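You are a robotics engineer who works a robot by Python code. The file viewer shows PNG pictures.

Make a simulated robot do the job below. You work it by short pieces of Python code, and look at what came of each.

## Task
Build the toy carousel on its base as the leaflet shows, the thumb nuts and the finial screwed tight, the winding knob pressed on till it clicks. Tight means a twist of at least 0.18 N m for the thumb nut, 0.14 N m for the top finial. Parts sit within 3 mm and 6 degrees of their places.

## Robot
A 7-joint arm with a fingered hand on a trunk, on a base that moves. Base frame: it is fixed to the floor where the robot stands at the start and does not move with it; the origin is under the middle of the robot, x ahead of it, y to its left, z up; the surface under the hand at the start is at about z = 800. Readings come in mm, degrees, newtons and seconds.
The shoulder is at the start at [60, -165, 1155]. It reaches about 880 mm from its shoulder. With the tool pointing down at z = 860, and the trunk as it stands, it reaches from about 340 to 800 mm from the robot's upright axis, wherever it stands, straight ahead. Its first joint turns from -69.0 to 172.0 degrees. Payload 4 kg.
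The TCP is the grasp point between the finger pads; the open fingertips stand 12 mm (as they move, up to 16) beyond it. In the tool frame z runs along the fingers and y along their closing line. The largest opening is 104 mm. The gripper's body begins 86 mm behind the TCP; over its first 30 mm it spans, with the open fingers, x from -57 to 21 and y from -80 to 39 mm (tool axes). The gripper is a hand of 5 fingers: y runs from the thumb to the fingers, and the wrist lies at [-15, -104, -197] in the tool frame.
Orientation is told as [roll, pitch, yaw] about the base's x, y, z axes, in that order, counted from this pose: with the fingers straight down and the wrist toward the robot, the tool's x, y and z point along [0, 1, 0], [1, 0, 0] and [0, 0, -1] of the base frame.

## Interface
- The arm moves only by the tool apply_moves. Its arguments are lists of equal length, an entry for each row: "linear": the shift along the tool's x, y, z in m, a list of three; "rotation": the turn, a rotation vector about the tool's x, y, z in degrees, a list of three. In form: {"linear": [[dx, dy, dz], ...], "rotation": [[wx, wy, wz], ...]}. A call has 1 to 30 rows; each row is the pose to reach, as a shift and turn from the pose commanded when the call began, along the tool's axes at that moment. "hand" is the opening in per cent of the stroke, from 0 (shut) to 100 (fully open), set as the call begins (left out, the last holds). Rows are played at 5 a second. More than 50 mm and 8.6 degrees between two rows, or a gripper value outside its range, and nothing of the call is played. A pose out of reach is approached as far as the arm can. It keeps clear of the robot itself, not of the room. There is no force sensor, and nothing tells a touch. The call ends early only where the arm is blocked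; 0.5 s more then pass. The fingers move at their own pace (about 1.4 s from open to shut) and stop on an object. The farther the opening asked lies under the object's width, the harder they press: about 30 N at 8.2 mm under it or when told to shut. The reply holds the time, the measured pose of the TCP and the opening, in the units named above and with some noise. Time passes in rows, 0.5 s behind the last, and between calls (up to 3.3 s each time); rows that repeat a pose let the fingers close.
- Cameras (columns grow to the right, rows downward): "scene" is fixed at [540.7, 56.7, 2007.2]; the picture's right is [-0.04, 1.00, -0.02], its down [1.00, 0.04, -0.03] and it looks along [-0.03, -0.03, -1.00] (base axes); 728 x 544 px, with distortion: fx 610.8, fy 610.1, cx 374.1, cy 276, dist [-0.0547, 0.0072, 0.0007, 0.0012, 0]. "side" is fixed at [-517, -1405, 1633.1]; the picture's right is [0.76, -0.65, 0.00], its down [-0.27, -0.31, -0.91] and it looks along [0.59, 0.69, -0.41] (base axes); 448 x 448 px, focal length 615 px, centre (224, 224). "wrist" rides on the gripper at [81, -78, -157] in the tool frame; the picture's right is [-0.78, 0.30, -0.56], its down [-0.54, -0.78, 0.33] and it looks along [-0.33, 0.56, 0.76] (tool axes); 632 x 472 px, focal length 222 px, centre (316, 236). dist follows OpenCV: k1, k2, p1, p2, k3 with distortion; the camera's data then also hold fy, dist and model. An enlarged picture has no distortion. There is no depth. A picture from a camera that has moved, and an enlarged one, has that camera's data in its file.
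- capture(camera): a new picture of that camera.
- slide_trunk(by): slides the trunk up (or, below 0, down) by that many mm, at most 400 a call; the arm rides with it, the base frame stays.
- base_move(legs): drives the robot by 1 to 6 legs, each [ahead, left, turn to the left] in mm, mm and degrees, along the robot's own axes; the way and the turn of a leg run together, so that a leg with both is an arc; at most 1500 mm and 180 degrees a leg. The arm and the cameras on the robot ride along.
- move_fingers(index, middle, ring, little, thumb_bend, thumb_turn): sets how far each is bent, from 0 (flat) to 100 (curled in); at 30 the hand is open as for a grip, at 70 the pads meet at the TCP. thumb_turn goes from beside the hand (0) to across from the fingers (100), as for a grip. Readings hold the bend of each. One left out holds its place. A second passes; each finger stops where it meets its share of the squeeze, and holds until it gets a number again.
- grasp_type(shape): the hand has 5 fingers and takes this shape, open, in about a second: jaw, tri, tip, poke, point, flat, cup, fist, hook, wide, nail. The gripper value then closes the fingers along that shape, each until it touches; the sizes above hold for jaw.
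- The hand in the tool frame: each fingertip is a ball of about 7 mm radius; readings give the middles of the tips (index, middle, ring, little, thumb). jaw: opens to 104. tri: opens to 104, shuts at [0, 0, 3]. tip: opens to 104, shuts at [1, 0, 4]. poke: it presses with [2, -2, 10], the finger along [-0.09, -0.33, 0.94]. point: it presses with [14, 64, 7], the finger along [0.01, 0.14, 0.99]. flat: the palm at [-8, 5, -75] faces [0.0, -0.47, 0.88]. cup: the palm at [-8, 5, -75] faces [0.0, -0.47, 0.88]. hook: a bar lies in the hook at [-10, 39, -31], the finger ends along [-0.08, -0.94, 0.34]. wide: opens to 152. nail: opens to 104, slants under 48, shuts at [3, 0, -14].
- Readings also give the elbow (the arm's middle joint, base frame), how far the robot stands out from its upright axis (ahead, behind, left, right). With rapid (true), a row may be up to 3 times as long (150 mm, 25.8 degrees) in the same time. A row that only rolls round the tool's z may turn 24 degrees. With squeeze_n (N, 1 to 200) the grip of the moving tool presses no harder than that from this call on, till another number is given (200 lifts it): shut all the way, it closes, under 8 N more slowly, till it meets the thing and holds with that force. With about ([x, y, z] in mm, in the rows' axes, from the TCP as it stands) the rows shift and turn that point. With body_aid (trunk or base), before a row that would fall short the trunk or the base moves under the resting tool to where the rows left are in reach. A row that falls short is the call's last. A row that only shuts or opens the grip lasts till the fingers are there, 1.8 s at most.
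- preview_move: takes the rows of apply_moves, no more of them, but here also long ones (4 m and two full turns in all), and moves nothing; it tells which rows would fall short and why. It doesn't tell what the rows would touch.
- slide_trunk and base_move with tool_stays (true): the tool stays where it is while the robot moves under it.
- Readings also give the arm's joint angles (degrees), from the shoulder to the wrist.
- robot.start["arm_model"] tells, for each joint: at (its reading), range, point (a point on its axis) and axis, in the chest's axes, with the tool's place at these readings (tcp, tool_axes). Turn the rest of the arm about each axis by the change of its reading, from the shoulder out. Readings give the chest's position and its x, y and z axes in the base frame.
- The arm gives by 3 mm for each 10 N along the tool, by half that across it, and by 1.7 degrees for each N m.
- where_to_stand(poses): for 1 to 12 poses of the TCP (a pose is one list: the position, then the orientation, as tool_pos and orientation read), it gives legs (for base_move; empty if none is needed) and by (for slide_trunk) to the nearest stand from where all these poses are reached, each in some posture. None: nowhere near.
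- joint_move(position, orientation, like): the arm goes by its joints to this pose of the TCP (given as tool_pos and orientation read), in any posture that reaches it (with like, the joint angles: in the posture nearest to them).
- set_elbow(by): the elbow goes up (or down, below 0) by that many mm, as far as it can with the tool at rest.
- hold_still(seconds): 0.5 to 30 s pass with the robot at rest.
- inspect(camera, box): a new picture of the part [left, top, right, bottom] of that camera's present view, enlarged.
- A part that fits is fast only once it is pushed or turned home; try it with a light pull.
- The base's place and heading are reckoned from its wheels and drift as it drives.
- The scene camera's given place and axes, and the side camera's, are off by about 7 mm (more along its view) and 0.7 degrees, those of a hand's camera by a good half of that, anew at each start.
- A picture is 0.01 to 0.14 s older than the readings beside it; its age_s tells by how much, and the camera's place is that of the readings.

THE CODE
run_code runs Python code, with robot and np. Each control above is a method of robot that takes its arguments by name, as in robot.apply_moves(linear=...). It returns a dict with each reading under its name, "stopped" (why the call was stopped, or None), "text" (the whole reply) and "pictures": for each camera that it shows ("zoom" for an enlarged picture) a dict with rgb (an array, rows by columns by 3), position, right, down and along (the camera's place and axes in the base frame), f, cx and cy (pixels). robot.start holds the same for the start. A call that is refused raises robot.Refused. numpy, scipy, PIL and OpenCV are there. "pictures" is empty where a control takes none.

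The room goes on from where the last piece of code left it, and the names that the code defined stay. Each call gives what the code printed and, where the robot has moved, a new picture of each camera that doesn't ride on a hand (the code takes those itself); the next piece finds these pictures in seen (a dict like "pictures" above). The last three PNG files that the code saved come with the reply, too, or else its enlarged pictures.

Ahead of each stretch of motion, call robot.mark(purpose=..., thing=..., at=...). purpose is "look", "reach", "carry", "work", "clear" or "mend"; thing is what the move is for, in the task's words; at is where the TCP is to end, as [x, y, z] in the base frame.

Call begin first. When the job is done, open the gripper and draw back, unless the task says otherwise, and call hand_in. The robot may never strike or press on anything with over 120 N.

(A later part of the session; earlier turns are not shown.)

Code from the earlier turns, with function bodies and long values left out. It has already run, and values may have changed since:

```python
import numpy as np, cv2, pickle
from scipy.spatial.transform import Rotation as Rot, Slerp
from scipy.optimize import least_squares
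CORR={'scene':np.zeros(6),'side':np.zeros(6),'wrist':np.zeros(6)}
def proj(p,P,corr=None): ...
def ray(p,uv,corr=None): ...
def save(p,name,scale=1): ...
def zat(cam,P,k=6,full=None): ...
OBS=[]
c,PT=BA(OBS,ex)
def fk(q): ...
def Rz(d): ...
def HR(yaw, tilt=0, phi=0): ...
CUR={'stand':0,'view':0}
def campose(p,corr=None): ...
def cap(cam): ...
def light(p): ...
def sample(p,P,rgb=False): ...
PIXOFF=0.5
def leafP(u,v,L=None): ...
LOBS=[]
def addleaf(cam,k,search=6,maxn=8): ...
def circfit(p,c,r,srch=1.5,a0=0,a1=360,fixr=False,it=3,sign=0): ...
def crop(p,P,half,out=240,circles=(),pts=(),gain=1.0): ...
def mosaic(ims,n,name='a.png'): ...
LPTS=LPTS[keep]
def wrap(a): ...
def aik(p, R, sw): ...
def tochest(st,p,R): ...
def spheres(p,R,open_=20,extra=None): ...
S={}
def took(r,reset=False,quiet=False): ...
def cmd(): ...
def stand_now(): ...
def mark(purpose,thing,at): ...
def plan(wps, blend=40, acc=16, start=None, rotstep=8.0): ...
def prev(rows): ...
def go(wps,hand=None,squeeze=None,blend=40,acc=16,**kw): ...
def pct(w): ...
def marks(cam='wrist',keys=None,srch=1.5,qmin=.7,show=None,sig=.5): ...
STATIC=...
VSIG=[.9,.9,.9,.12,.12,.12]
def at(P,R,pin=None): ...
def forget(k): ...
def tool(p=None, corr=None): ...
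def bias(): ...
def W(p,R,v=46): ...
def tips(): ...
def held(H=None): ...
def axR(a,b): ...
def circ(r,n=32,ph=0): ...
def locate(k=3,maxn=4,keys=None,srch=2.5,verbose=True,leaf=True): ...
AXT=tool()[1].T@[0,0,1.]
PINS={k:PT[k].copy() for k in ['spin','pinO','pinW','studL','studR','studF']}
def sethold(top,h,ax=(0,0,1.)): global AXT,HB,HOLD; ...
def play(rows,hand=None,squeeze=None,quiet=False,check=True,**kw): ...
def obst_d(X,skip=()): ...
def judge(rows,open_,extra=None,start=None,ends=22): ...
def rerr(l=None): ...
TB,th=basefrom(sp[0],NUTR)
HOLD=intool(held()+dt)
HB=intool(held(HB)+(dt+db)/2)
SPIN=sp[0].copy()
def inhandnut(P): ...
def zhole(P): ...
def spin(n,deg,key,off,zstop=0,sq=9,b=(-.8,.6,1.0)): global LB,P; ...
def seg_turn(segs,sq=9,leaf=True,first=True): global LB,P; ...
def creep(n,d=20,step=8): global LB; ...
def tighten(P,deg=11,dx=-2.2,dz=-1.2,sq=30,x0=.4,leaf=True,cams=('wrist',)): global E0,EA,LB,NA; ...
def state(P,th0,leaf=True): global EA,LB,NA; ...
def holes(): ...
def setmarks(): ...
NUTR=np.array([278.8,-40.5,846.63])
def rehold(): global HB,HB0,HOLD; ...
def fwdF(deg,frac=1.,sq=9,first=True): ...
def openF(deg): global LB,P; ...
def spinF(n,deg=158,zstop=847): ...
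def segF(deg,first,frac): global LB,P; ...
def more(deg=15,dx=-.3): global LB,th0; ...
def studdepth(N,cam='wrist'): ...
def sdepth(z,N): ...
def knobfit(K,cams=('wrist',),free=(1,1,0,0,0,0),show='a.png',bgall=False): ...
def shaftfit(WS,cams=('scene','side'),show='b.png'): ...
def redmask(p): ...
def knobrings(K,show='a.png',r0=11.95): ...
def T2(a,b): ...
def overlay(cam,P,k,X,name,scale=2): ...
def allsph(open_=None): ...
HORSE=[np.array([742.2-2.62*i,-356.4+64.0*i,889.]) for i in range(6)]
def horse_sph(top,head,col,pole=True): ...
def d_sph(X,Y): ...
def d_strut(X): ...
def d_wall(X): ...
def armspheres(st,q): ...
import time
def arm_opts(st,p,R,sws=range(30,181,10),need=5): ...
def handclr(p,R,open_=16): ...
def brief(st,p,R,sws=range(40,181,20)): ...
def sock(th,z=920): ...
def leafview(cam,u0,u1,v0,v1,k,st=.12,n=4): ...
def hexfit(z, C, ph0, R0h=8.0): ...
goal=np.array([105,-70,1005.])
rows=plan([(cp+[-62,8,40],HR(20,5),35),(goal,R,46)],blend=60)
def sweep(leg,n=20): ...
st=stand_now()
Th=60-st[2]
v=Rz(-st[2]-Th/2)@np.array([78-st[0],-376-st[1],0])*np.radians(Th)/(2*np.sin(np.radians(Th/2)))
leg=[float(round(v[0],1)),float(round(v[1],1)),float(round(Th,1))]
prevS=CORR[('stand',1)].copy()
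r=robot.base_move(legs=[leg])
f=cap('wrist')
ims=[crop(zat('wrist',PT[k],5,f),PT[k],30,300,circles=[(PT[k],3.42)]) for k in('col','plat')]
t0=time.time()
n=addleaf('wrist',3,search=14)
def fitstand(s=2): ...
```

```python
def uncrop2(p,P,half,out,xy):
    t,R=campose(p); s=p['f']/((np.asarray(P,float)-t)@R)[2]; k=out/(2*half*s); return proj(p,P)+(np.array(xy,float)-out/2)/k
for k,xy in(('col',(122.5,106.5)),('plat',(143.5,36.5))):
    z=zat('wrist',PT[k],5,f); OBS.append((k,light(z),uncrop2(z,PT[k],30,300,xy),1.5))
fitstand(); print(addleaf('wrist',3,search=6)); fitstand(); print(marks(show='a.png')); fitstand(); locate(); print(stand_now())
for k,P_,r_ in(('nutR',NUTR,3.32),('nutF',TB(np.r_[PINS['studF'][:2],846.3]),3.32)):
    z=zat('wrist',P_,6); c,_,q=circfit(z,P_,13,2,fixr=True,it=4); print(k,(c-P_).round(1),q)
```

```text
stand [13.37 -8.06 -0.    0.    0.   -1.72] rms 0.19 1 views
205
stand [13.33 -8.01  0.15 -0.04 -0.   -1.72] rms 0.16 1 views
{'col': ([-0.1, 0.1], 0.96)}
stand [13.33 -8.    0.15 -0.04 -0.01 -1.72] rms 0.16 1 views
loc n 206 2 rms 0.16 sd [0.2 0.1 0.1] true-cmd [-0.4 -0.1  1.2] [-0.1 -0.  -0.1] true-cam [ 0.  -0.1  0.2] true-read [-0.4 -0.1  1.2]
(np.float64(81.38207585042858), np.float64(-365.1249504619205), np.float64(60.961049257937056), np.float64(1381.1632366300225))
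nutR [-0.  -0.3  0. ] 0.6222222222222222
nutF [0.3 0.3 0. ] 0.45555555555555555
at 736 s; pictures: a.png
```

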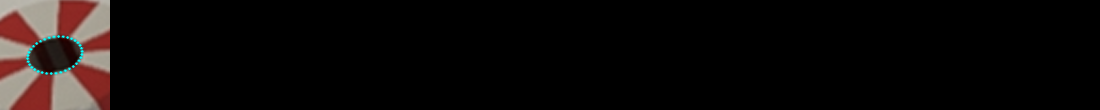

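```python
C=PT['plat'].copy(); zw=zat('wrist',C-[0,0,10],4); zs_=zat('side',C,6); zc=zat('scene',C,6)
for z in(zw,zc,zs_): print(z['cam'],'hole',*[np.round(x,2) for x in circfit(z,C,3.42,1.0)],'hub',*[np.round(x,2) for x in circfit(z,C,16.3,1.0,it=4)])
for zt in(810,811.5,813):
    print(zt,[ (np.round(c[:2]-C[:2],1).tolist(),round(r,1),round(q,2)) for c,r,q in(circfit(z,np.r_[C[:2],zt],63.5,2,it=4,a0=a0,a1=a1) for z,a0,a1 in((zw,150,390),(zc,170,380),(zs_,-30,130)))])
def sockview(z,C,ph,zt,half=8,out=160):
    ims=[]
    for k in range(6):
        g=np.linspace(-half,half,out); X,Y=np.meshgrid(g,g,indexing='ij'); Q=np.stack([48+X,Y,0*X],-1)@Rz(ph+60*k).T+np.r_[C[:2],zt]; im=(255*(sample(z,Q,True)/255.)**(1/1.4)).astype(np.uint8); im[out//2,:]//=2; im[:,out//2]//=2; ims.append(im)
    return ims
mosaic(sum([sockview(z,C,.7,811.5) for z in(zw,zc,zs_)],[]),6); save(zw,'b.png',1.5)
```

```text
wrist hole [ 597.99 -407.22  823.54] 3.35 1.0 hub [ 597.77 -407.3   823.54] 15.95 0.9
scene hole [ 597.83 -407.27  823.54] 3.41 1.0 hub [ 597.66 -407.13  823.54] 15.85 0.93
side hole [ 597.76 -407.17  823.54] 3.36 0.91 hub [ 597.2  -407.67  823.54] 15.97 0.8
810 [([0.2, 0.1], np.float64(63.1), 0.91), ([-0.0, -0.3], np.float64(63.0), 0.65), ([2.0, 1.7], np.float64(62.3), 0.49)]
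811.5 [([-0.2, -0.1], np.float64(62.9), 0.94), ([-0.1, 0.3], np.float64(62.9), 0.71), ([-0.2, -0.2], np.float64(62.3), 0.47)]
813 [([-0.6, -0.2], np.float64(62.6), 0.93), ([-0.2, 0.9], np.float64(62.8), 0.69), ([-1.8, -1.6], np.float64(61.9), 0.7)]
at 736 s; pictures: a.png, b.png
```

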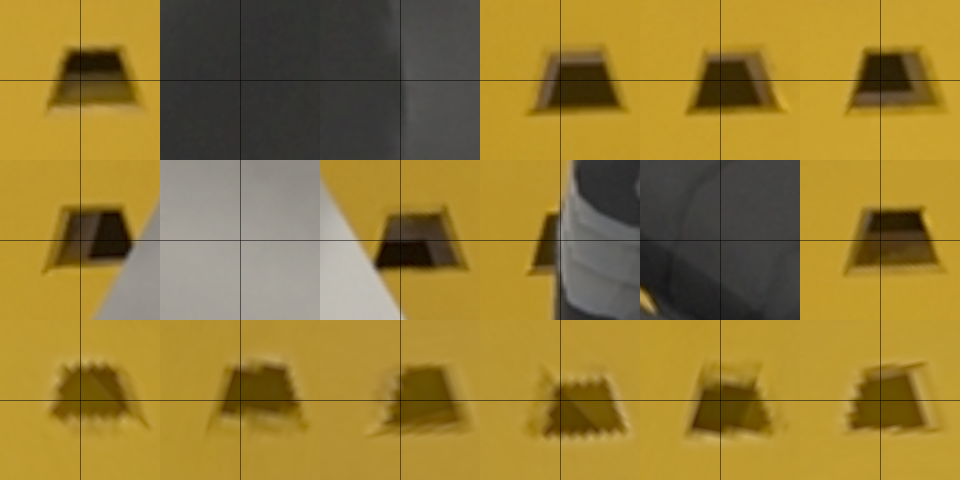

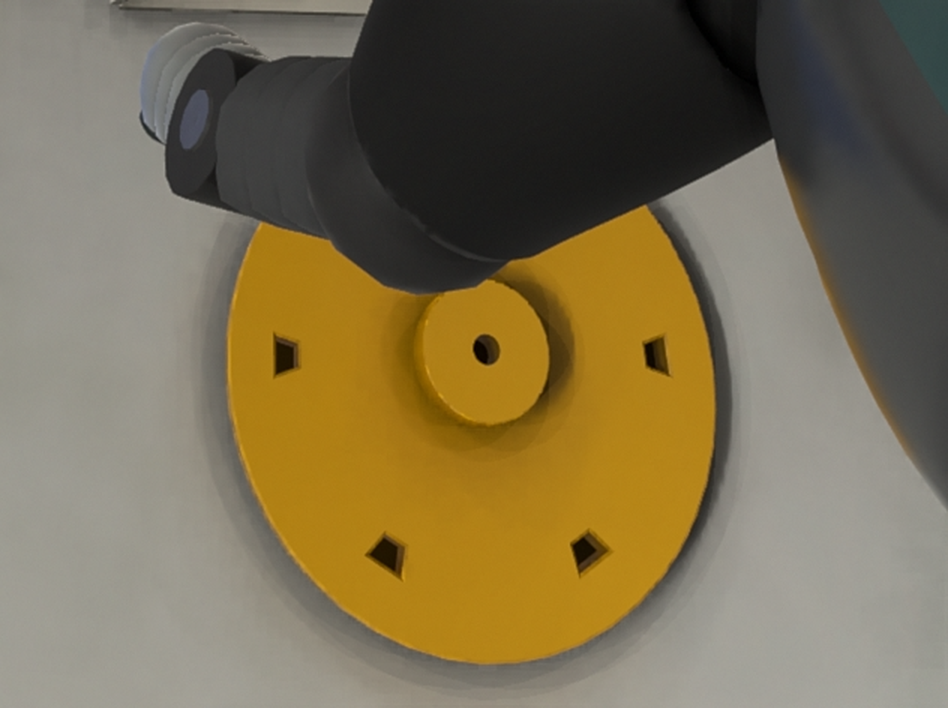

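```python
ST=stand_now(); PLPH=2.4
def swivel(q):
    t,R,P,A=fk(q); c=[(np.abs(wrap(s[0][:4]-q[:4])).sum(),sw) for sw in range(0,200,2) for s in[aik(t,R,sw)] if s]; return min(c)[1]
print('swivel now',swivel(np.array(S['r']['joint angles'],float)))
def show(tag,p,R,sws=(80,100,120)):
    print(tag,' | '.join('sw%d %s'%(sw,[np.round(q).astype(int).tolist() for q in aik(*tochest(ST,p,R),sw)][0]) if aik(*tochest(ST,p,R),sw) else '-' for sw in sws))
R=HR(76,28); show('plat pick',at(C,R),R)
for y in(59,119):
    R=HR(y,28); show('high %d'%y,at([311,40,1000],R),R); show('seat',at([311,40,860],R),R)
for i,o3 in[(5,(135,-30,6)),(3,(145,-45,6)),(1,(145,-45,6)),(0,(145,-45,6))]:
    R=HR(*o3); show('horse %d'%i,at(HORSE[i],R),R)
for th in(165,195,225,255,285):
    R=HR(140+th+177.6,-40,0); show('sock %d'%th,at(sock(th),R),R)
S['model']='tip'; print(obst_d(spheres(*tool(),104))['leaf'])
```

```text
swivel now 198
plat pick sw80 [-29, 43, 24, 59, 108, -70, -71] | sw100 [-33, 52, 9, 59, 127, -61, -77] | sw120 [-33, 62, -8, 59, 149, -55, -85]
high 59 sw80 [49, 48, -84, 119, 18, -51, 99] | sw100 [74, 46, -113, 119, 12, -46, 122] | sw120 [92, 36, -136, 119, 4, -44, 146]
seat sw80 [38, 40, -87, 98, 0, -36, 107] | sw100 [57, 38, -113, 98, -8, -37, 133] | sw120 [71, 30, -134, 98, -14, -40, 157]
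high 119 sw80 [56, 42, -77, 91, 103, -49, -17] | sw100 [74, 42, -104, 91, 123, -36, -26] | sw120 [90, 35, -129, 91, 155, -26, -47]
seat sw80 [46, 32, -79, 69, 109, -44, -39] | sw100 [59, 32, -103, 69, 133, -34, -49] | sw120 [70, 27, -125, 69, 166, -28, -68]
horse 5 sw80 [35, 51, -48, 54, 107, -41, -113] | sw100 [48, 55, -76, 54, 131, -33, -120] | sw120 [63, 55, -107, 54, 162, -28, -136]
horse 3 sw80 [-1, 55, -11, 64, 122, -46, -151] | sw100 [7, 65, -35, 64, 147, -38, -162] | sw120 [29, 71, -73, 64, 178, -35, -180]
horse 1 sw80 [-21, 53, 14, 62, 122, -58, -160] | sw100 [-23, 63, -1, 62, 144, -51, -169] | sw120 [-17, 73, -24, 62, 170, -46, 178]
horse 0 sw80 [-26, 51, 23, 58, 122, -66, -166] | sw100 [-31, 60, 9, 58, 143, -58, -174] | sw120 [-31, 70, -9, 58, 166, -54, 176]
sock 165 sw80 [53, 27, -107, 108, -9, -66, 39] | sw100 [69, 20, -125, 108, -5, -68, 57] | sw120 [81, 9, -141, 108, -1, -69, 75]
sock 195 sw80 [45, 41, -95, 112, 0, -32, 3] | sw100 [64, 37, -119, 112, -15, -34, 34] | sw120 [79, 27, -139, 112, -26, -40, 60]
sock 225 sw80 [38, 47, -79, 105, 85, -27, -101] | sw100 [60, 46, -108, 105, 99, -11, -103] | sw120 [78, 38, -133, 105, -112, -6, 119]
sock 255 sw80 [43, 43, -75, 90, 112, -58, -144] | sw100 [62, 43, -103, 90, 132, -46, -153] | sw120 [78, 38, -128, 90, 159, -38, -171]
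sock 285 sw80 [52, 32, -79, 70, 113, -87, -167] | sw100 [65, 32, -103, 70, 130, -77, -174] | sw120 [77, 28, -125, 70, 149, -69, 177]
41.281754126244685
at 736 s; pictures: none, as the robot has not moved
```

```python
R=HR(76,28); S['bias']=(np.array([-.4,-.1,1.2]),np.eye(3)); g_=W(at(C+[0,0,16],R),R)
mark('reach','platform',g_[0]); r=robot.grasp_type(shape='tip'); took(r,quiet=True)
cp,cR=cmd(); rows=plan([(g_[0]+[-8,-3,60],R,40),(g_[0],R,14)],blend=45); rows+=[rows[-1]]; print(len(rows),judge(rows,80,ends=0))
play(rows,hand=pct(45)); locate(); print(S['r']['elbow'],np.array(S['r']['fingertips']).tolist())
z=zat('wrist',C,4); c,rr,q=circfit(z,C,3.4,2,fixr=True,it=4); print(c-C,q,'tips',(tips()[[0,4]]-c).round(1).tolist()); save(S['w'],'a.png',1.5)
X=allsph(); tp,tR=tool(); overlay('side',tp+tR@[0,-40,-90],3.3,X,'b.png',2.2)
```

```text
11 ((14.7, 'leaf'), 432, 587, np.float64(190.90106720178485))
t 739.9 p [ 600.4 -408.8  842.6] err [ 0.5 -1.8  1.3] [-0.1  0.  -0.2] w 44.9 q [38, 79, -123, 64, 35, 54, 62] 
loc n 78 1 rms 0.40 sd [0.1 0.1 0.1] true-cmd [-0.8 -1.6  1.9] [-0.3 -0.  -0.2] true-cam [-0.2  0.4  0.2] true-read [-1.2  0.2  0.6]
[560.3, -501.2, 1310.6] [[1.0, 28.8, 4.2], [-9.5, -4.5, -46.8], [-26.0, -6.6, -54.7], [-37.2, -7.7, -62.2], [0.0, -30.1, 2.7]]
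[ 0.04 -0.05  0.  ] 1.0 tips [[5.6, 27.2, 16.3], [-7.4, -30.3, 17.4]]
at 740 s; pictures: scene, side, a.png, b.png
```

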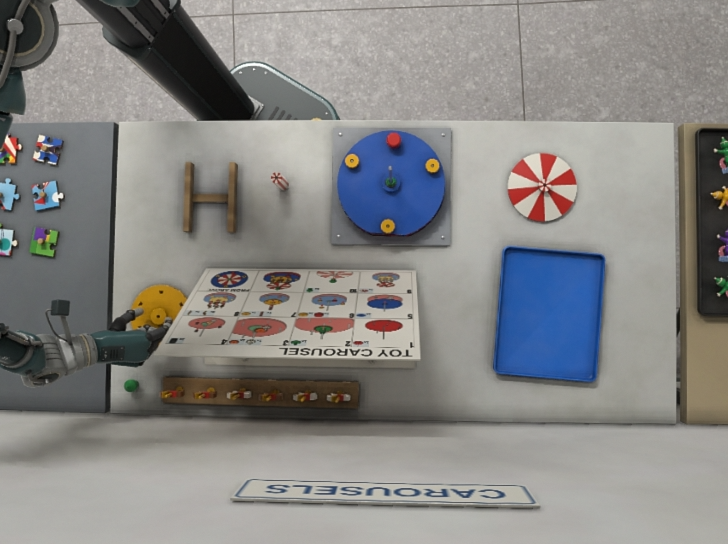

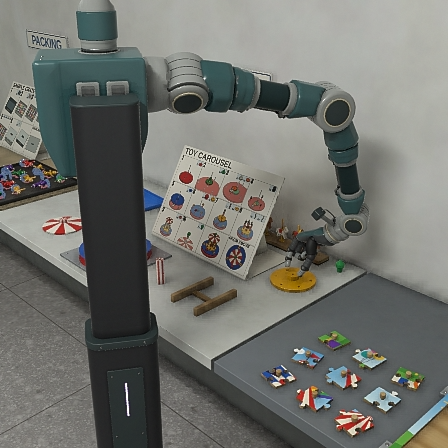

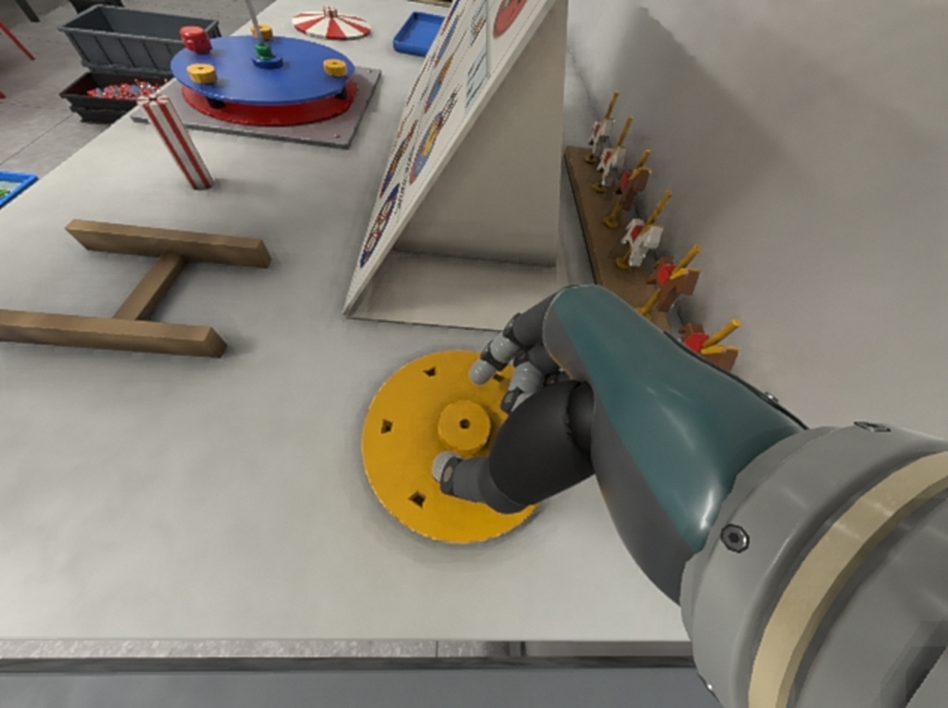

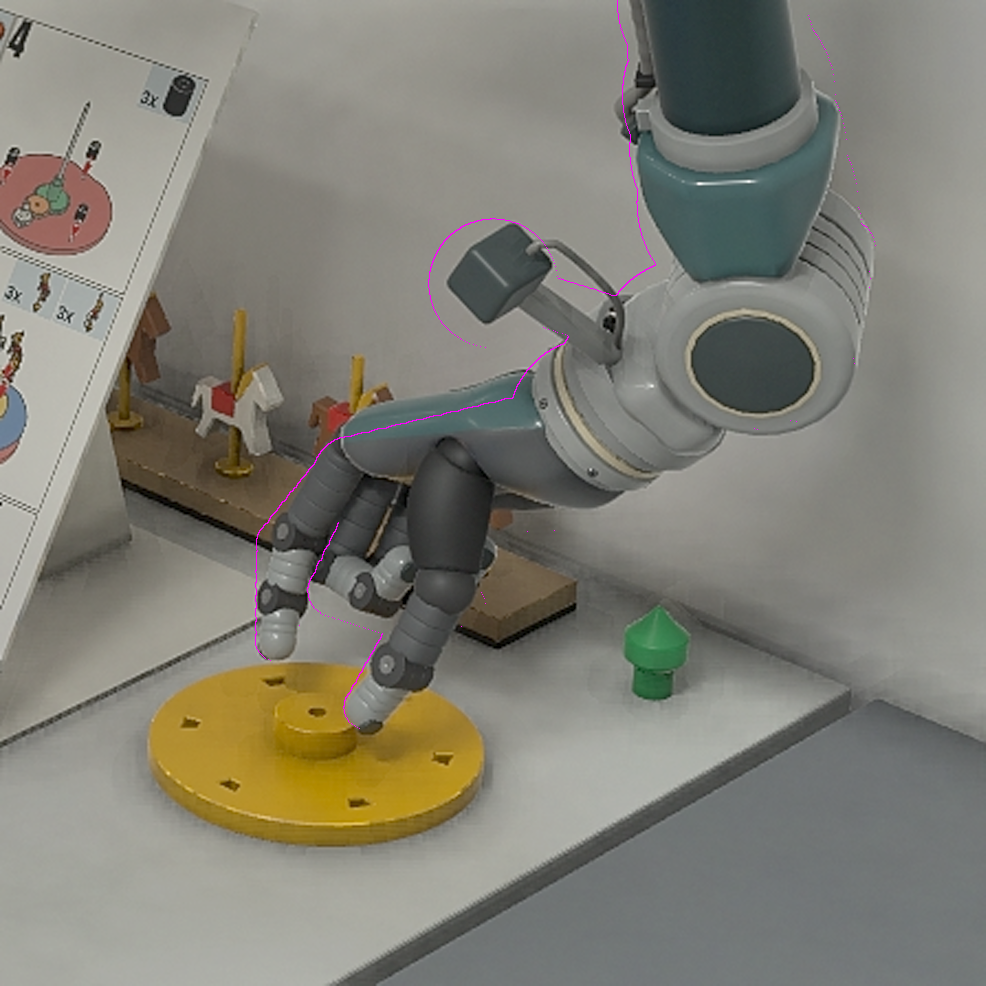

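```python
w=S['w']
for uv in((557,265),(562,130),(567,10)):
    t,d=ray(w,np.array(uv)/1.5); print('strut',(t+d*(-230-t[1])/d[1]).round(1))
b=bias(); S['bias']=(b[0]*[.7,.6,.8],np.eye(3)); g_=W(at(c-[0,0,3.0],R),R,8); mark('reach','platform',g_[0]); go([g_],acc=5,hand=pct(41)); locate()
c=circfit(zat('wrist',C,4),C,3.4,2,fixr=True,it=4)[0]; print(c-C,'tips',(tips()[[0,4]]-c).round(1).tolist(),(tool()[1].T@(tips()[[0,4]].mean(0)-c)).round(1))
mosaic([crop(zat('side',C,6),C,40,500,gain=1.3),crop(zat('wrist',C,3),C,40,500,gain=1.3)],2)
```

```text
strut [ 675.8 -230.   806.1]
strut [ 641.2 -230.   919.8]
strut [ 624.5 -230.   975.6]
t 741.1 p [ 599.6 -406.   822.6] err [-0.5  0.1  0.6] [-0.1  0.  -0.2] w 40.5 q [35, 75, -122, 60, 38, 56, 61] 
loc n 50 1 rms 0.42 sd [0.1 0.1 0.1] true-cmd [-0.5 -0.   2.5] [-0.2 -0.  -0.2] true-cam [ 0.1  1.7 -0.3] true-read [-0.  -0.1  2. ]
[ 0.02 -0.    0.  ] tips [[5.5, 27.9, -1.8], [-6.0, -25.6, -2.0]] [-0.4  1.1  1.9]
at 741 s; pictures: scene, side, a.png
```

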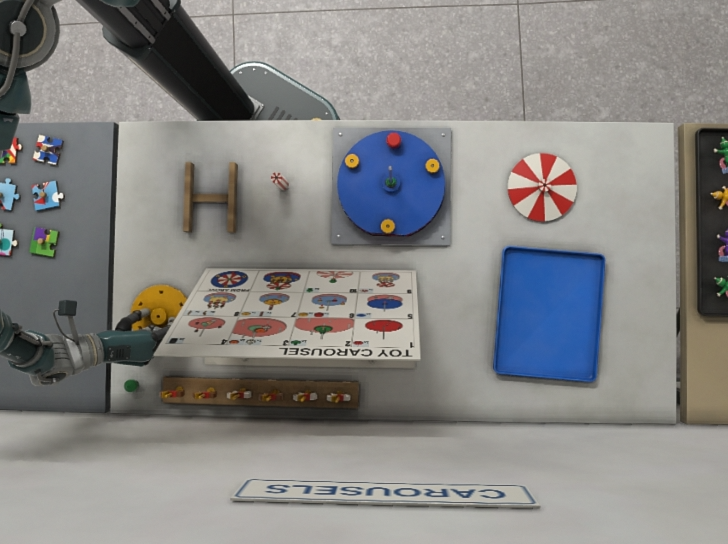

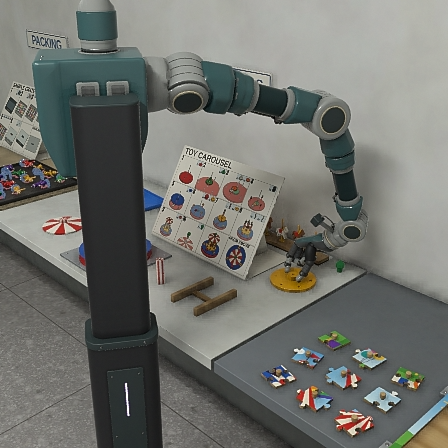

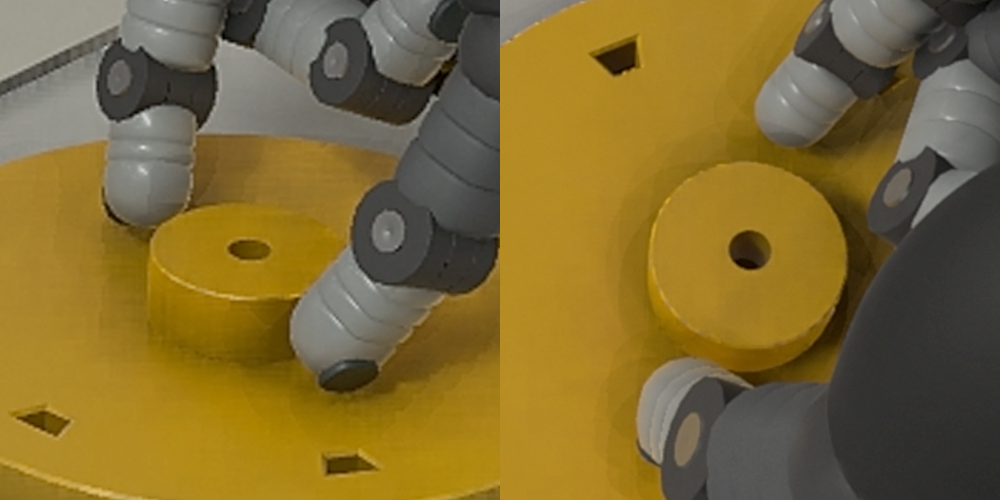

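```python
cp,cR=cmd(); p=cp+[0,0,-1.2]-cR[:,1]*.7; mark('reach','platform',p); STATIC.pop('plat',None); forget('plat')
play([(p,cR)]*5,hand=0,squeeze=14,check=False); locate()
def platfit(top,cams=('wrist',),ph=None,show=None,srch=2):
    z=zat('wrist',top-[0,0,8],2.6); zz=zat('wrist',top,6); c,_,q=circfit(zz,top,3.38,srch,fixr=True,it=4); return z,c,q
z,c2,q=platfit(c); print((c2-c).round(2),q,'tips',(tips()[[0,4]]-c2).round(1).tolist(),np.array(S['r']['fingertips'])[[0,4]].tolist()); sethold(c2,20); print(HOLD)
if q>.8 and (tips()[[0,4]]-c2)[:,2].max()<-1.5:
    p2=p+[0,0,16]; mark('carry','platform',p2); go([(p2,cR,7)],acc=5); locate(); z,c3,q=platfit(held()); print('in hand',(c3-held()).round(2),q,np.array(S['r']['fingertips'])[[0,4]].tolist())
mosaic([crop(zat('side',held(),6),held(),75,520,gain=1.3,circles=[(held()-[0,0,12],63)]),crop(z,held()-[0,0,12],75,520,gain=1.3,circles=[(held()-[0,0,12],63)])],2)
```

```text
t 742.5 p [ 599.6 -408.1  822.7] err [-0.3 -1.3  1.9] [-0.1  0.  -0.3] w 26.1 q [34, 75, -122, 59, 38, 56, 61] 
loc n 0 0 rms 0.00 sd [0.9 0.9 0.9] true-cmd [-2.  -2.5  2.3] [-0.1 -0.  -0.2] true-cam [0. 0. 0.] true-read [-1.6 -1.2  0.4]
[-1.23 -1.29  0.  ] 1.0 tips [[3.9, 19.0, -4.0], [-5.7, -18.5, -2.4]] [[0.4, 19.9, 4.2], [1.2, -18.8, 3.0]]
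[1.48 0.5  0.34]
t 743.8 p [ 599.1 -406.5  837.2] err [-0.8  0.3  0.4] [-0.2  0.  -0.2] w 25.3 q [36, 78, -122, 63, 36, 54, 62] 
loc n 4 0 rms 0.30 sd [0.6 0.7 0.7] true-cmd [-0.2 -1.   1.5] [-0.2  0.1 -0.2] true-cam [-0.6  0.1  0.4] true-read [ 0.6 -1.3  1.1]
in hand [0.13 0.2  0.  ] 1.0 [[0.6, 20.8, 3.9], [0.1, -18.6, 3.5]]
at 744 s; pictures: scene, side, a.png
```

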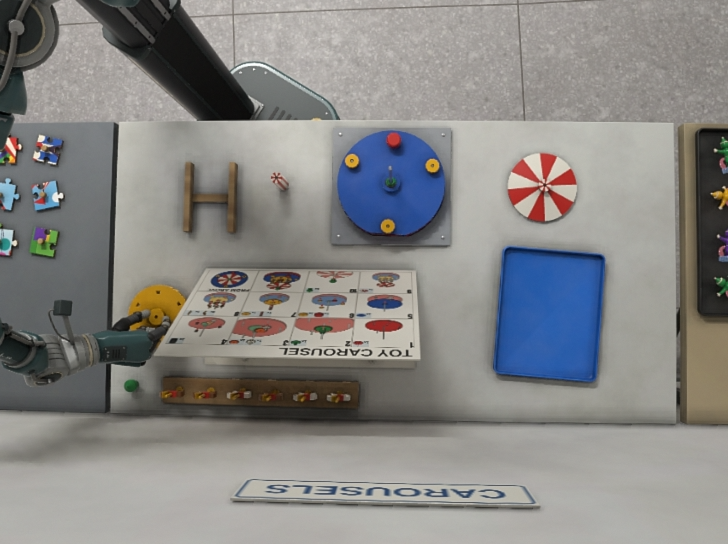

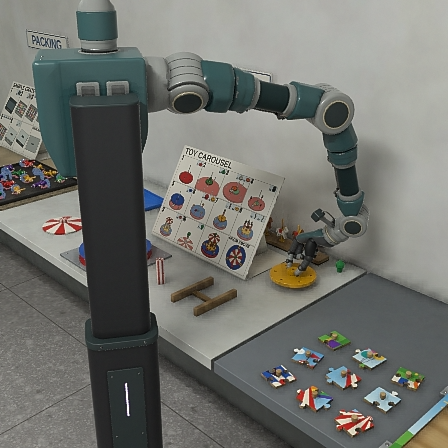

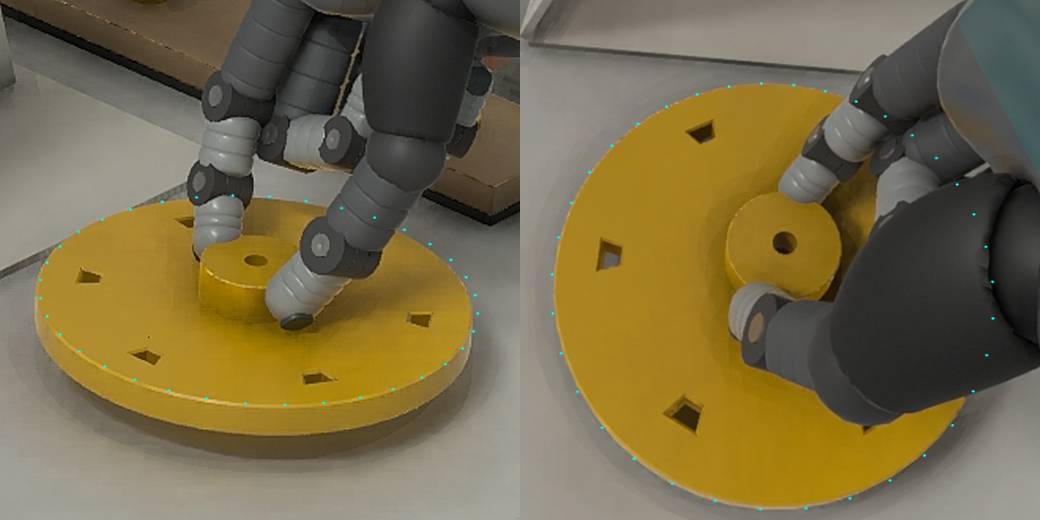

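```python
open('lib30.py','w').write('''
def ecirc(r,z,n,w=1.,c=(0,0)):
    a=np.arange(n)*2*np.pi/n; return np.c_[c[0]+r*np.cos(a),c[1]+r*np.sin(a),0*a+z,-np.sin(a),np.cos(a),0*a,0*a+w]
def epoly(V,n=3,w=1.,closed=True):
    V=np.asarray(V,float); o=[]
    for a,b in zip(V if closed else V[:-1],np.roll(V,-1,0)):
        t=(b-a)/np.linalg.norm(b-a); o+=[[*(a+(b-a)*s),*t,w] for s in np.linspace(.22,.78,n)]
    return np.array(o)
def hidden(p,Q,pad=1.):
    t,R=campose(p); X=allsph(); X=X[np.linalg.norm(X[:,:3]-t,axis=1)>45]; d=Q-t; L=np.linalg.norm(d,axis=1); d=d/L[:,None]
    a=np.clip(d@(X[:,:3]-t).T,0,L[:,None]); D=np.linalg.norm((X[:,:3]-t)[None]-a[...,None]*d[:,None],axis=2)-X[:,3]; return D.min(1)<pad
def edgefit(pics,model,T,R,free=(1,1,1,1,1,1),srch=(2.5,1.5,.9,.6,.5),sig=(3,3,3,6,6,6),mask=None,hide=True,show=None,half=70,mid=(0,0,0),gmin=2.5,out=480,pad=0):
    # model: array or function(p,T,R) -> rows x,y,z,tx,ty,tz,w in the part's frame
    T0=np.array(T,float); R0_=R; x=np.zeros(6); fr=np.where(free)[0]; ims=[cv2.GaussianBlur(p['rgb'].astype(np.float32),(0,0),.8) for p in pics]
    ps=lambda x:(T0+x[:3],Rot.from_rotvec(np.radians(x[3:])).as_matrix()@R0_)
    for sr in srch:
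        D=[]; T,R=ps(x)
        for p,im in zip(pics,ims):
            M=model(p,T,R) if callable(model) else model; Q=M[:,:3]@R.T+T; uv=proj(p,Q); tg=proj(p,Q+M[:,3:6]@R.T*.1)-uv; ln=np.linalg.norm(tg,axis=1); n=np.c_[-tg[:,1],tg[:,0]]/ln[:,None]
            t,Rc=campose(p); sc=p['f']/((Q-t)@Rc)[:,2]; H,Wd=im.shape[:2]; ok=(uv[:,0]>8)&(uv[:,0]<Wd-8)&(uv[:,1]>8)&(uv[:,1]<H-8)
            if hide: ok&=~hidden(p,Q,pad)
            if mask: ok&=mask(p,Q)
            s=np.linspace(-sr,sr,31); G=(uv[:,None]+n[:,None]*(s[None,:,None]*sc[:,None,None])-PIXOFF).astype(np.float32); v=cv2.remap(im,G[...,0],G[...,1],cv2.INTER_CUBIC)
            g=np.linalg.norm(np.gradient(v,axis=1),axis=2)/((s[1]-s[0])*sc[:,None]); j=g.argmax(1); gm=g.max(1); w=np.clip(g-.6*gm[:,None],0,None)*(np.abs(np.arange(31)[None]-j[:,None])<7)+1e-9
            e=(w*s).sum(1)/w.sum(1); ok&=(j>0)&(j<30)&(gm>gmin); wt=M[:,6]*np.clip(gm/12,.3,1)/np.hypot(.12,.35/sc)
            D.append((p,M[ok,:3],(uv+n*(e*sc)[:,None])[ok],n[ok]/sc[ok,None],wt[ok],uv[~ok]))
        def res(y):
            z=x.copy(); z[fr]=y; T,R=ps(z); return np.concatenate([((proj(p,M@R.T+T)-u)*n).sum(1)*w for p,M,u,n,w,_ in D]+[z/sig])
        f=least_squares(res,x[fr],loss='cauchy',f_scale=max(1.,sr)); x[fr]=f.x
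    T,R=ps(x); sd=np.zeros(6); sd[fr]=np.sqrt(np.diag(np.linalg.inv(f.jac.T@f.jac+1e-9*np.eye(len(fr))))); info=[]; vis=[]
    for p,M,u,n,w,_ in D:
        e=((proj(p,M@R.T+T)-u)*n).sum(1); info.append((p['cam'],len(e),round(float(np.mean(np.abs(e)<.25)),2) if len(e) else 0))
        if show is not None:
            c=T+R@np.array(mid,float); im=crop(p,c,half,out,gain=1.35); t,Rc=campose(p); k=out/(2*half*p['f']/((c-t)@Rc)[2])
            for q,ee in zip((proj(p,M@R.T+T)-proj(p,c))*k+out/2,e): cv2.circle(im,(int((q[0]-.5)*16),int((q[1]-.5)*16)),14,(0,255,255) if abs(ee)<.25 else (255,0,255),-1,cv2.LINE_AA,4)
            vis.append(im)
    if show: mosaic(vis,len(vis),show)
    S['vis']=vis; return T,R,sd.round(2),info
def tiltyaw(R):
    a=R[:,2]; Ru=Rot.from_rotvec(np.cross(a,[0,0,1.])).as_matrix()@R; return np.degrees(a[:2]).round(1),round(float(np.degrees(np.arctan2(Ru[1,0],Ru[0,0]))),1)
SOCK=np.array([[45.0,-2.9,-12.2],[51.0,-4.45,-12.2],[51.0,4.45,-12.2],[45.0,2.9,-12.2]])
MPLAT=np.vstack([ecirc(3.38,0,24),ecirc(15.93,-.2,40,.6),ecirc(62.9,-12.2,120,.8)]+[epoly(SOCK@Rz(60*k).T,3,.7) for k in range(6)])
def setpart(T,R):
    global HOLD,AXT,HR_,HB
    tp,tR=tool(); HOLD=tR.T@(T-tp); HR_=tR.T@R; AXT=HR_[:,2]
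def part(): return held(),tool()[1]@HR_
''')
exec(open('lib30.py').read())
T,R,sd,info=edgefit([zw,zs_],MPLAT,C,Rz(2.4),hide=False); print('before',T.round(2),tiltyaw(R),sd,info)
T,R,sd,info=edgefit([zw],MPLAT,C,Rz(2.4),hide=False); print('before, wrist',T.round(2),tiltyaw(R),sd,info)
pics=[zat('wrist',held()-[0,0,10],2.6),zat('side',held(),6),zat('scene',held(),6)]
T,R,sd,info=edgefit(pics,MPLAT,held(),Rz(2.4),show='a.png',mid=(0,0,-12),srch=(3,2.5,1.5,.9,.6,.5)); print(T.round(2),(T-held()).round(2),tiltyaw(R),sd,info)
T1,R1,sd,info=edgefit(pics[:1],MPLAT,T,R); print('wrist only',(T1-T).round(2),tiltyaw(R1),sd,info)
```

```text
before [ 597.73 -407.25  823.2 ] (array([-0.1,  0. ]), 2.5) [0.04 0.03 0.04 0.05 0.05 0.08] [('wrist', 189, 0.79), ('side', 240, 0.72)]
before, wrist [ 597.7  -407.38  824.33] (array([ 0.6, -0.5]), 2.5) [0.06 0.05 0.28 0.19 0.15 0.1 ] [('wrist', 194, 0.86)]
[ 598.14 -405.82  837.62] [-0.26  1.14 -1.08] (array([ 0. , -0.4]), 4.9) [0.03 0.03 0.04 0.06 0.06 0.08] [('wrist', 131, 0.41), ('side', 187, 0.71), ('scene', 145, 0.78)]
wrist only [ 0.4  -0.65  0.3 ] (array([-0. , -0.1]), 4.7) [0.05 0.07 0.18 0.13 0.2  0.14] [('wrist', 143, 0.83)]
at 744 s; pictures: a.png
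```

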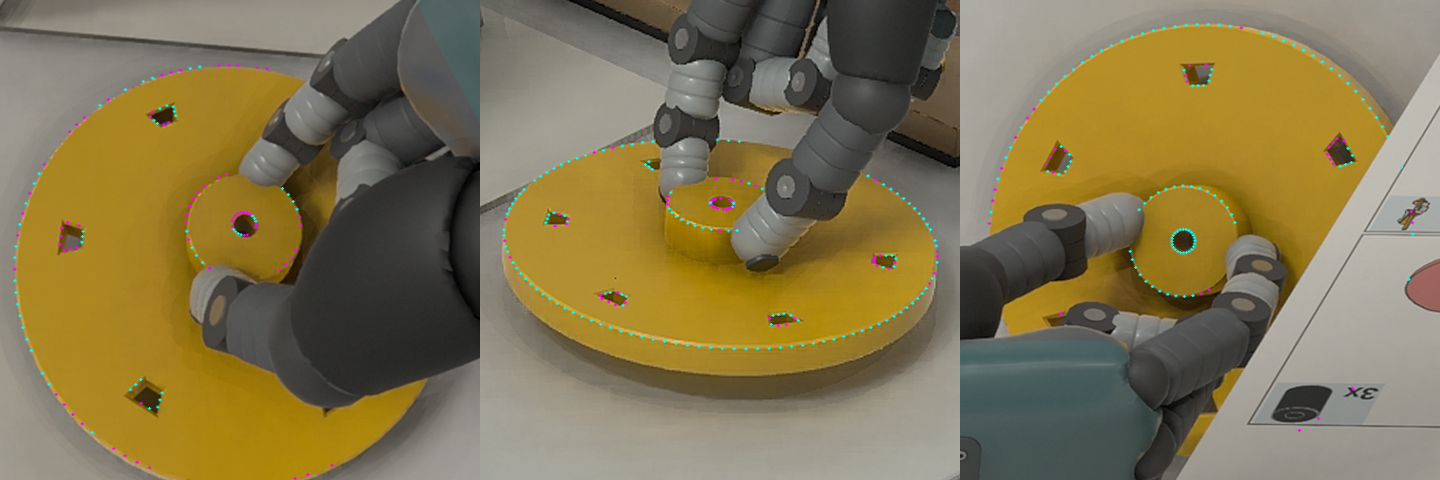

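```python
setpart(T1,R1); HB=HOLD-AXT*20; HEX=15.7
def discsph(r,zc,rr,n=16): 
    L=np.vstack([np.c_[circ(r-rr,n),np.full(n,zc)],np.c_[circ(r*.5,8),np.full(8,zc)]]); return np.c_[L@HR_.T+HOLD,np.full(len(L),rr)]
EX=discsph(63,-14,9)
def partgoal(T,R,v=46):
    Rt=R@HR_.T; return W(np.asarray(T,float)-Rt@HOLD,Rt,v)
S['bias']=(np.array([-.5,0,1.2]),bias()[1]); SP=SPIN.copy(); g_=partgoal(SP+[0,0,20+9],Rz(HEX+30-60))
cp,cR=cmd(); sl=Slerp([0,1],Rot.from_matrix([cR,g_[1]]))
rows=plan([(cp+[-10,-4,45],cR,25),([470,-395,950],sl(.2).as_matrix(),42),([425,-200,1020],sl(.55).as_matrix(),42),(g_[0]+[12,-30,22],g_[1],36),(g_[0],g_[1],10)],blend=[25,90,90,16],acc=10); rows+=[rows[-1]]*2
print(len(rows),judge(rows,26,EX),prev(rows))
```

```text
25 ((18.2, 'leaf'), 297, 583, np.float64(646.4576374540385)) every row is in reach
at 744 s; pictures: scene, side
```

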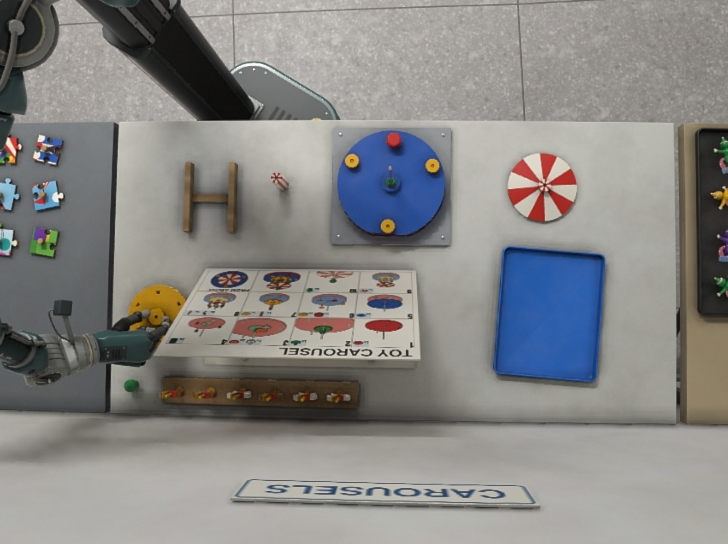

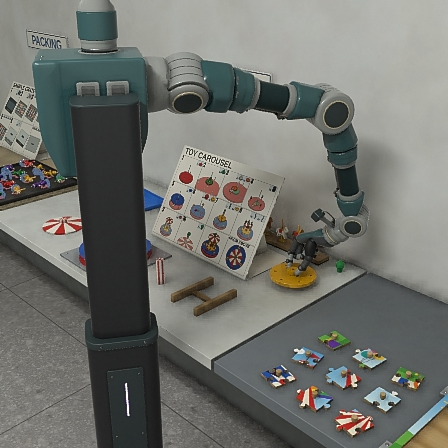

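```python
rows=plan([(cp+[-10,-8,45],cR,25),([455,-412,950],sl(.2).as_matrix(),42),([415,-200,1020],sl(.55).as_matrix(),42),(g_[0]+[12,-30,22],g_[1],36),(g_[0],g_[1],10)],blend=[25,90,90,16],acc=10); rows+=[rows[-1]]*2
print(len(rows),judge(rows,26,EX)); mark('carry','platform',g_[0]); play(rows); locate(); print(S['r']['elbow'],np.array(S['r']['fingertips'])[[0,4]].tolist())
pics=[zat('wrist',held()-[0,0,10],2.6),zat('scene',held(),6)]; T0,R0p=part()
T1,R1,sd,info=edgefit(pics[:1],MPLAT,T0,R0p); print('wrist only',T1.round(2),(T1-T0).round(2),tiltyaw(R1),sd,info)
T,R,sd,info=edgefit(pics,MPLAT,T1,R1,show='a.png',mid=(0,0,-12)); print(T.round(2),tiltyaw(R),sd,info); save(S['w'],'b.png',1.5)
```

```text
25 ((20.5, 'spin'), 292, 584, np.float64(664.4323252949943))
t 749.9 p [ 314.9   38.2 1001.4] err [ 2.5  0.4 -0.5] [-0.1 -0.1 -0.2] w 26.2 q [77, 45, -117, 120, 10, -49, 127] 
loc n 9 0 rms 0.13 sd [0.6 0.6 0.6] true-cmd [1.5 0.5 0.8] [-0.2 -0.1 -0.1] true-cam [-0.2 -0.1 -0.2] true-read [-1.   0.1  1.2]
[559.1, -271.4, 1315.1] [[0.7, 20.3, 4.0], [2.1, -17.6, 2.3]]
wrist only [ 312.54   39.98 1003.77] [-0.6   0.03  1.52] (array([1.5, 1.6]), -16.1) [0.06 0.08 0.24 0.14 0.21 0.14] [('wrist', 146, 0.82)]
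[ 312.62   40.24 1003.03] (array([1.7, 1.3]), -15.8) [0.04 0.03 0.11 0.1  0.11 0.08] [('wrist', 150, 0.77), ('scene', 155, 0.84)]
at 750 s; pictures: scene, side, a.png, b.png
```

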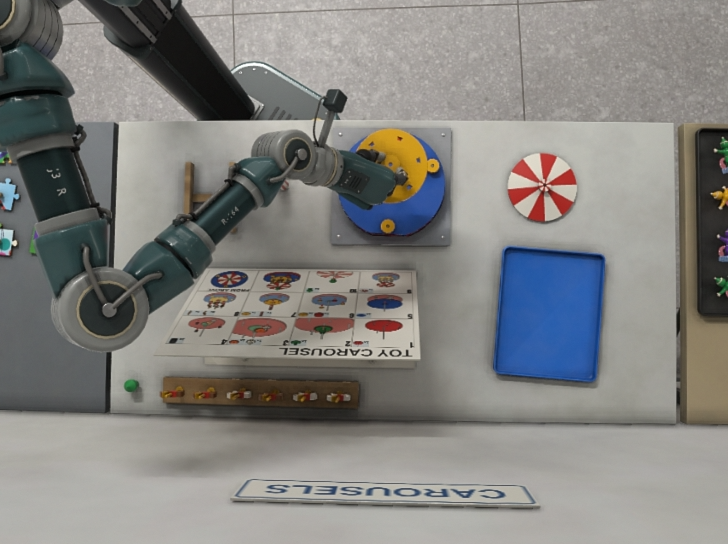

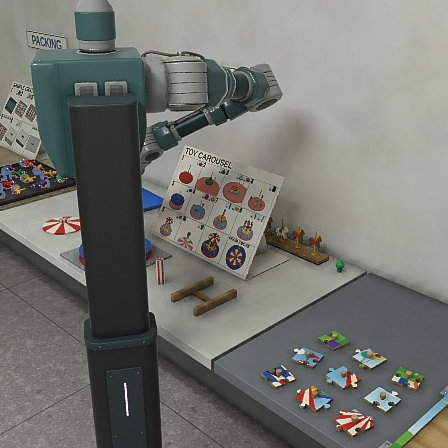

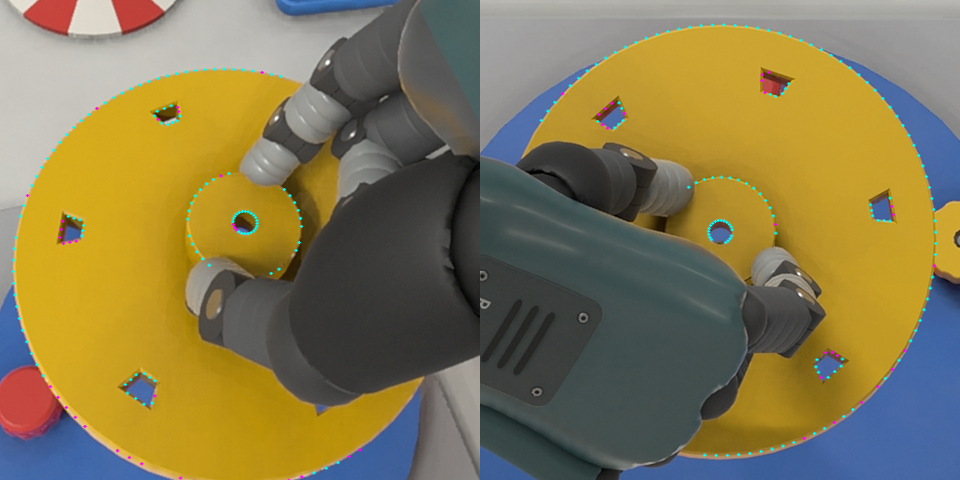

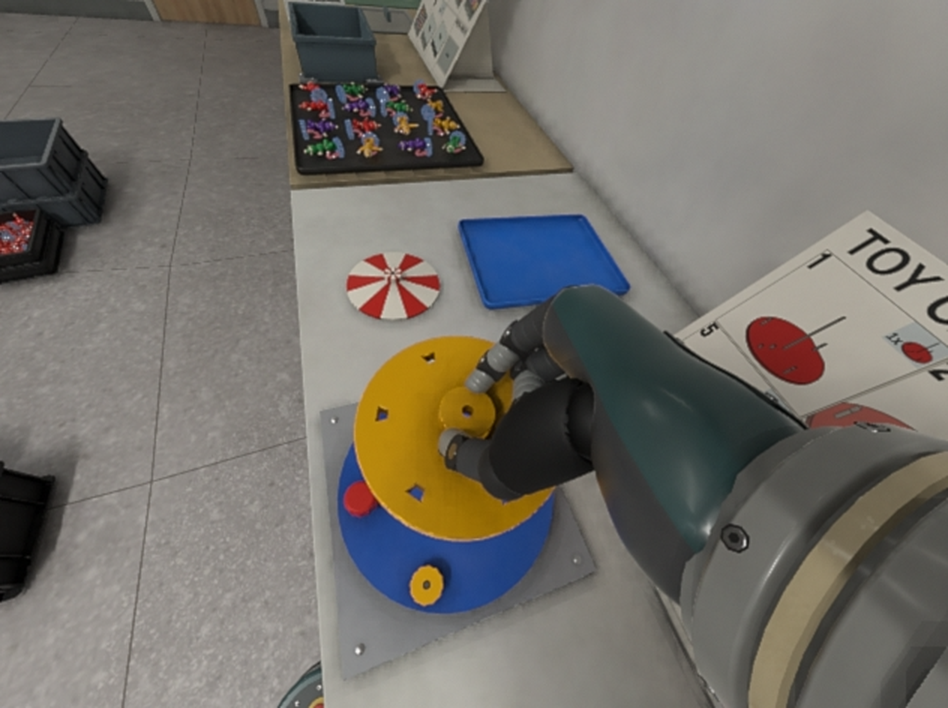

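```python
def partmove(T,R,Tg,Rg,gain=1.):
    # commanded pose that takes the held part from (T,R) to (Tg,Rg)
    cp,cR=cmd(); tp,tR=tool(); D=Rot.from_rotvec(Rot.from_matrix(Rg@R.T).as_rotvec()).as_matrix(); d=np.asarray(Tg,float)-T; d[:2]*=gain
    return cp+d+(D@(tp-T)-(tp-T)),D@cR
def seeplat(show='a.png',cams=('wrist','scene'),srch=(2.5,1.5,.9,.6,.5)):
    locate(verbose=False); pics=[zat(c,held()-[0,0,10],2.6 if c=='wrist' else 6) for c in cams]; T0,R0p=part()
    T1,R1,sd,info=edgefit(pics[:1],MPLAT,T0,R0p,srch=srch); T,R,sd,info=edgefit(pics,MPLAT,T1,R1,show=show,mid=(0,0,-12)); print('plat',T.round(2),'slid',(T1-T0).round(1),tiltyaw(R),info,'err',rerr()[0],np.array(S['r']['fingertips'])[[0,4]].tolist()); setpart(T1,R1); return T,R
setpart(T1,R1); p,Rg=partmove(T,R,SP+[0,0,15.5],Rz(HEX-30),gain=.7); mark('carry','platform',p); go([(p,Rg,5)],acc=4); T,R=seeplat()
```

```text
t 751.1 p [312.8  36.5 988.2] err [ 1.5 -0.8  0.2] [-0.  -0.2 -0.3] w 24.8 q [74, 44, -118, 119, 5, -49, 128] 
plat [310.22  37.87 987.85] slid [ 0.3 -0.9 -1. ] (array([-0.9, -0.9]), -14.1) [('wrist', 148, 0.77), ('scene', 148, 0.82)] err [-0.2 -0.6  0.8] [[-0.2, 19.5, 3.4], [1.0, -18.8, 2.0]]
at 751 s; pictures: scene, side, a.png
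```

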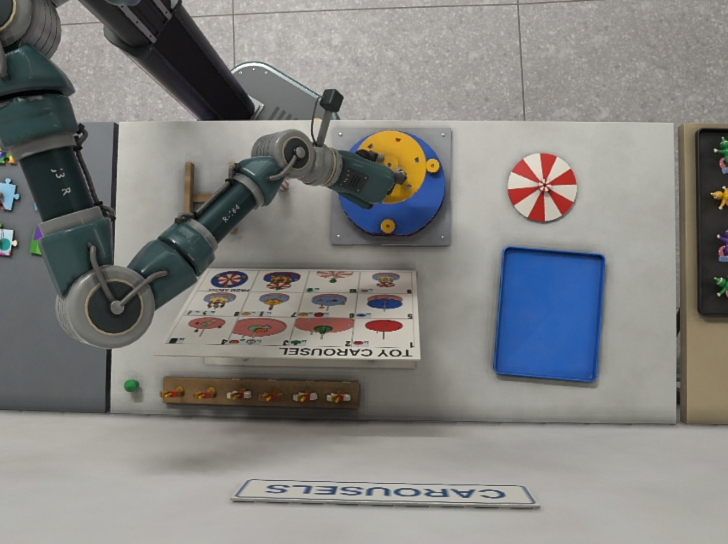

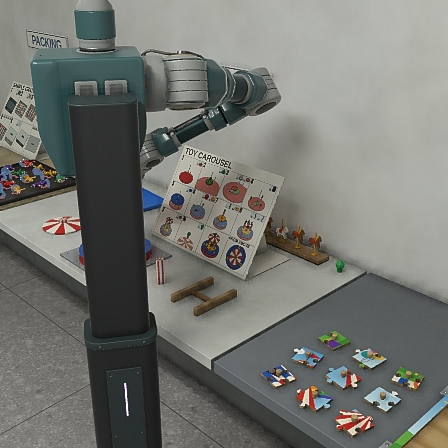

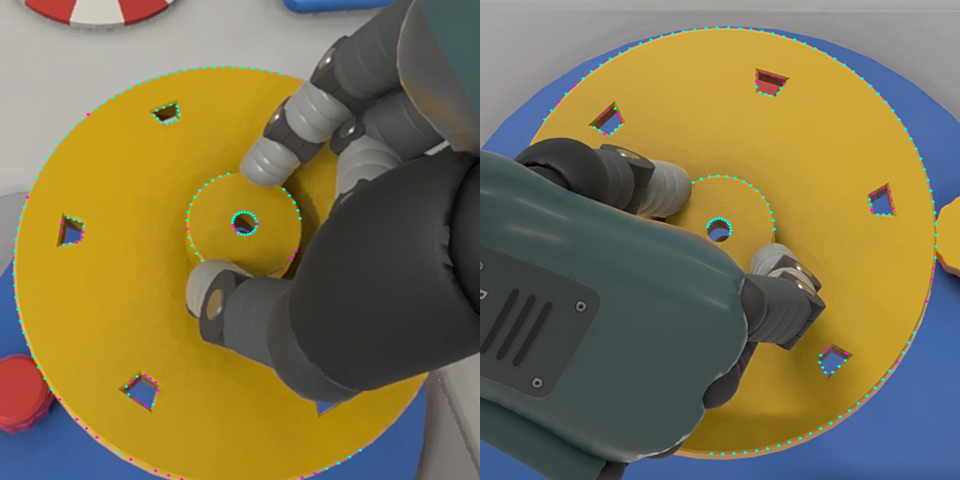

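```python
p,Rg=partmove(T,R,SP+[0,0,12],axR(.4,-.4)@Rz(HEX-30),gain=.6); go([(p,Rg,2)],acc=2); T,R=seeplat()
z=zat('scene',T,6); zz=zat('wrist',T,6); mosaic([crop(z,T,9,400,gain=1.3,circles=[(SP-[0,0,1.4],3)]),crop(zz,T,9,400,gain=1.3,circles=[(SP-[0,0,1.4],3)])],2,'b.png')
```

```text
t 751.8 p [313.7  38.3 987.7] err [1.8 0.  1.8] [0.1 0.  0.1] w 24.7 q [75, 44, -117, 118, 6, -48, 128] 
plat [311.12  39.64 986.84] slid [-0.  -0.1  0.3] (array([-0.5, -0.2]), -14.0) [('wrist', 152, 0.72), ('scene', 151, 0.87)] err [0.2 0.3 1.6] [[-0.2, 19.5, 3.4], [1.0, -18.8, 2.0]]
at 752 s; pictures: scene, side, a.png, b.png
```

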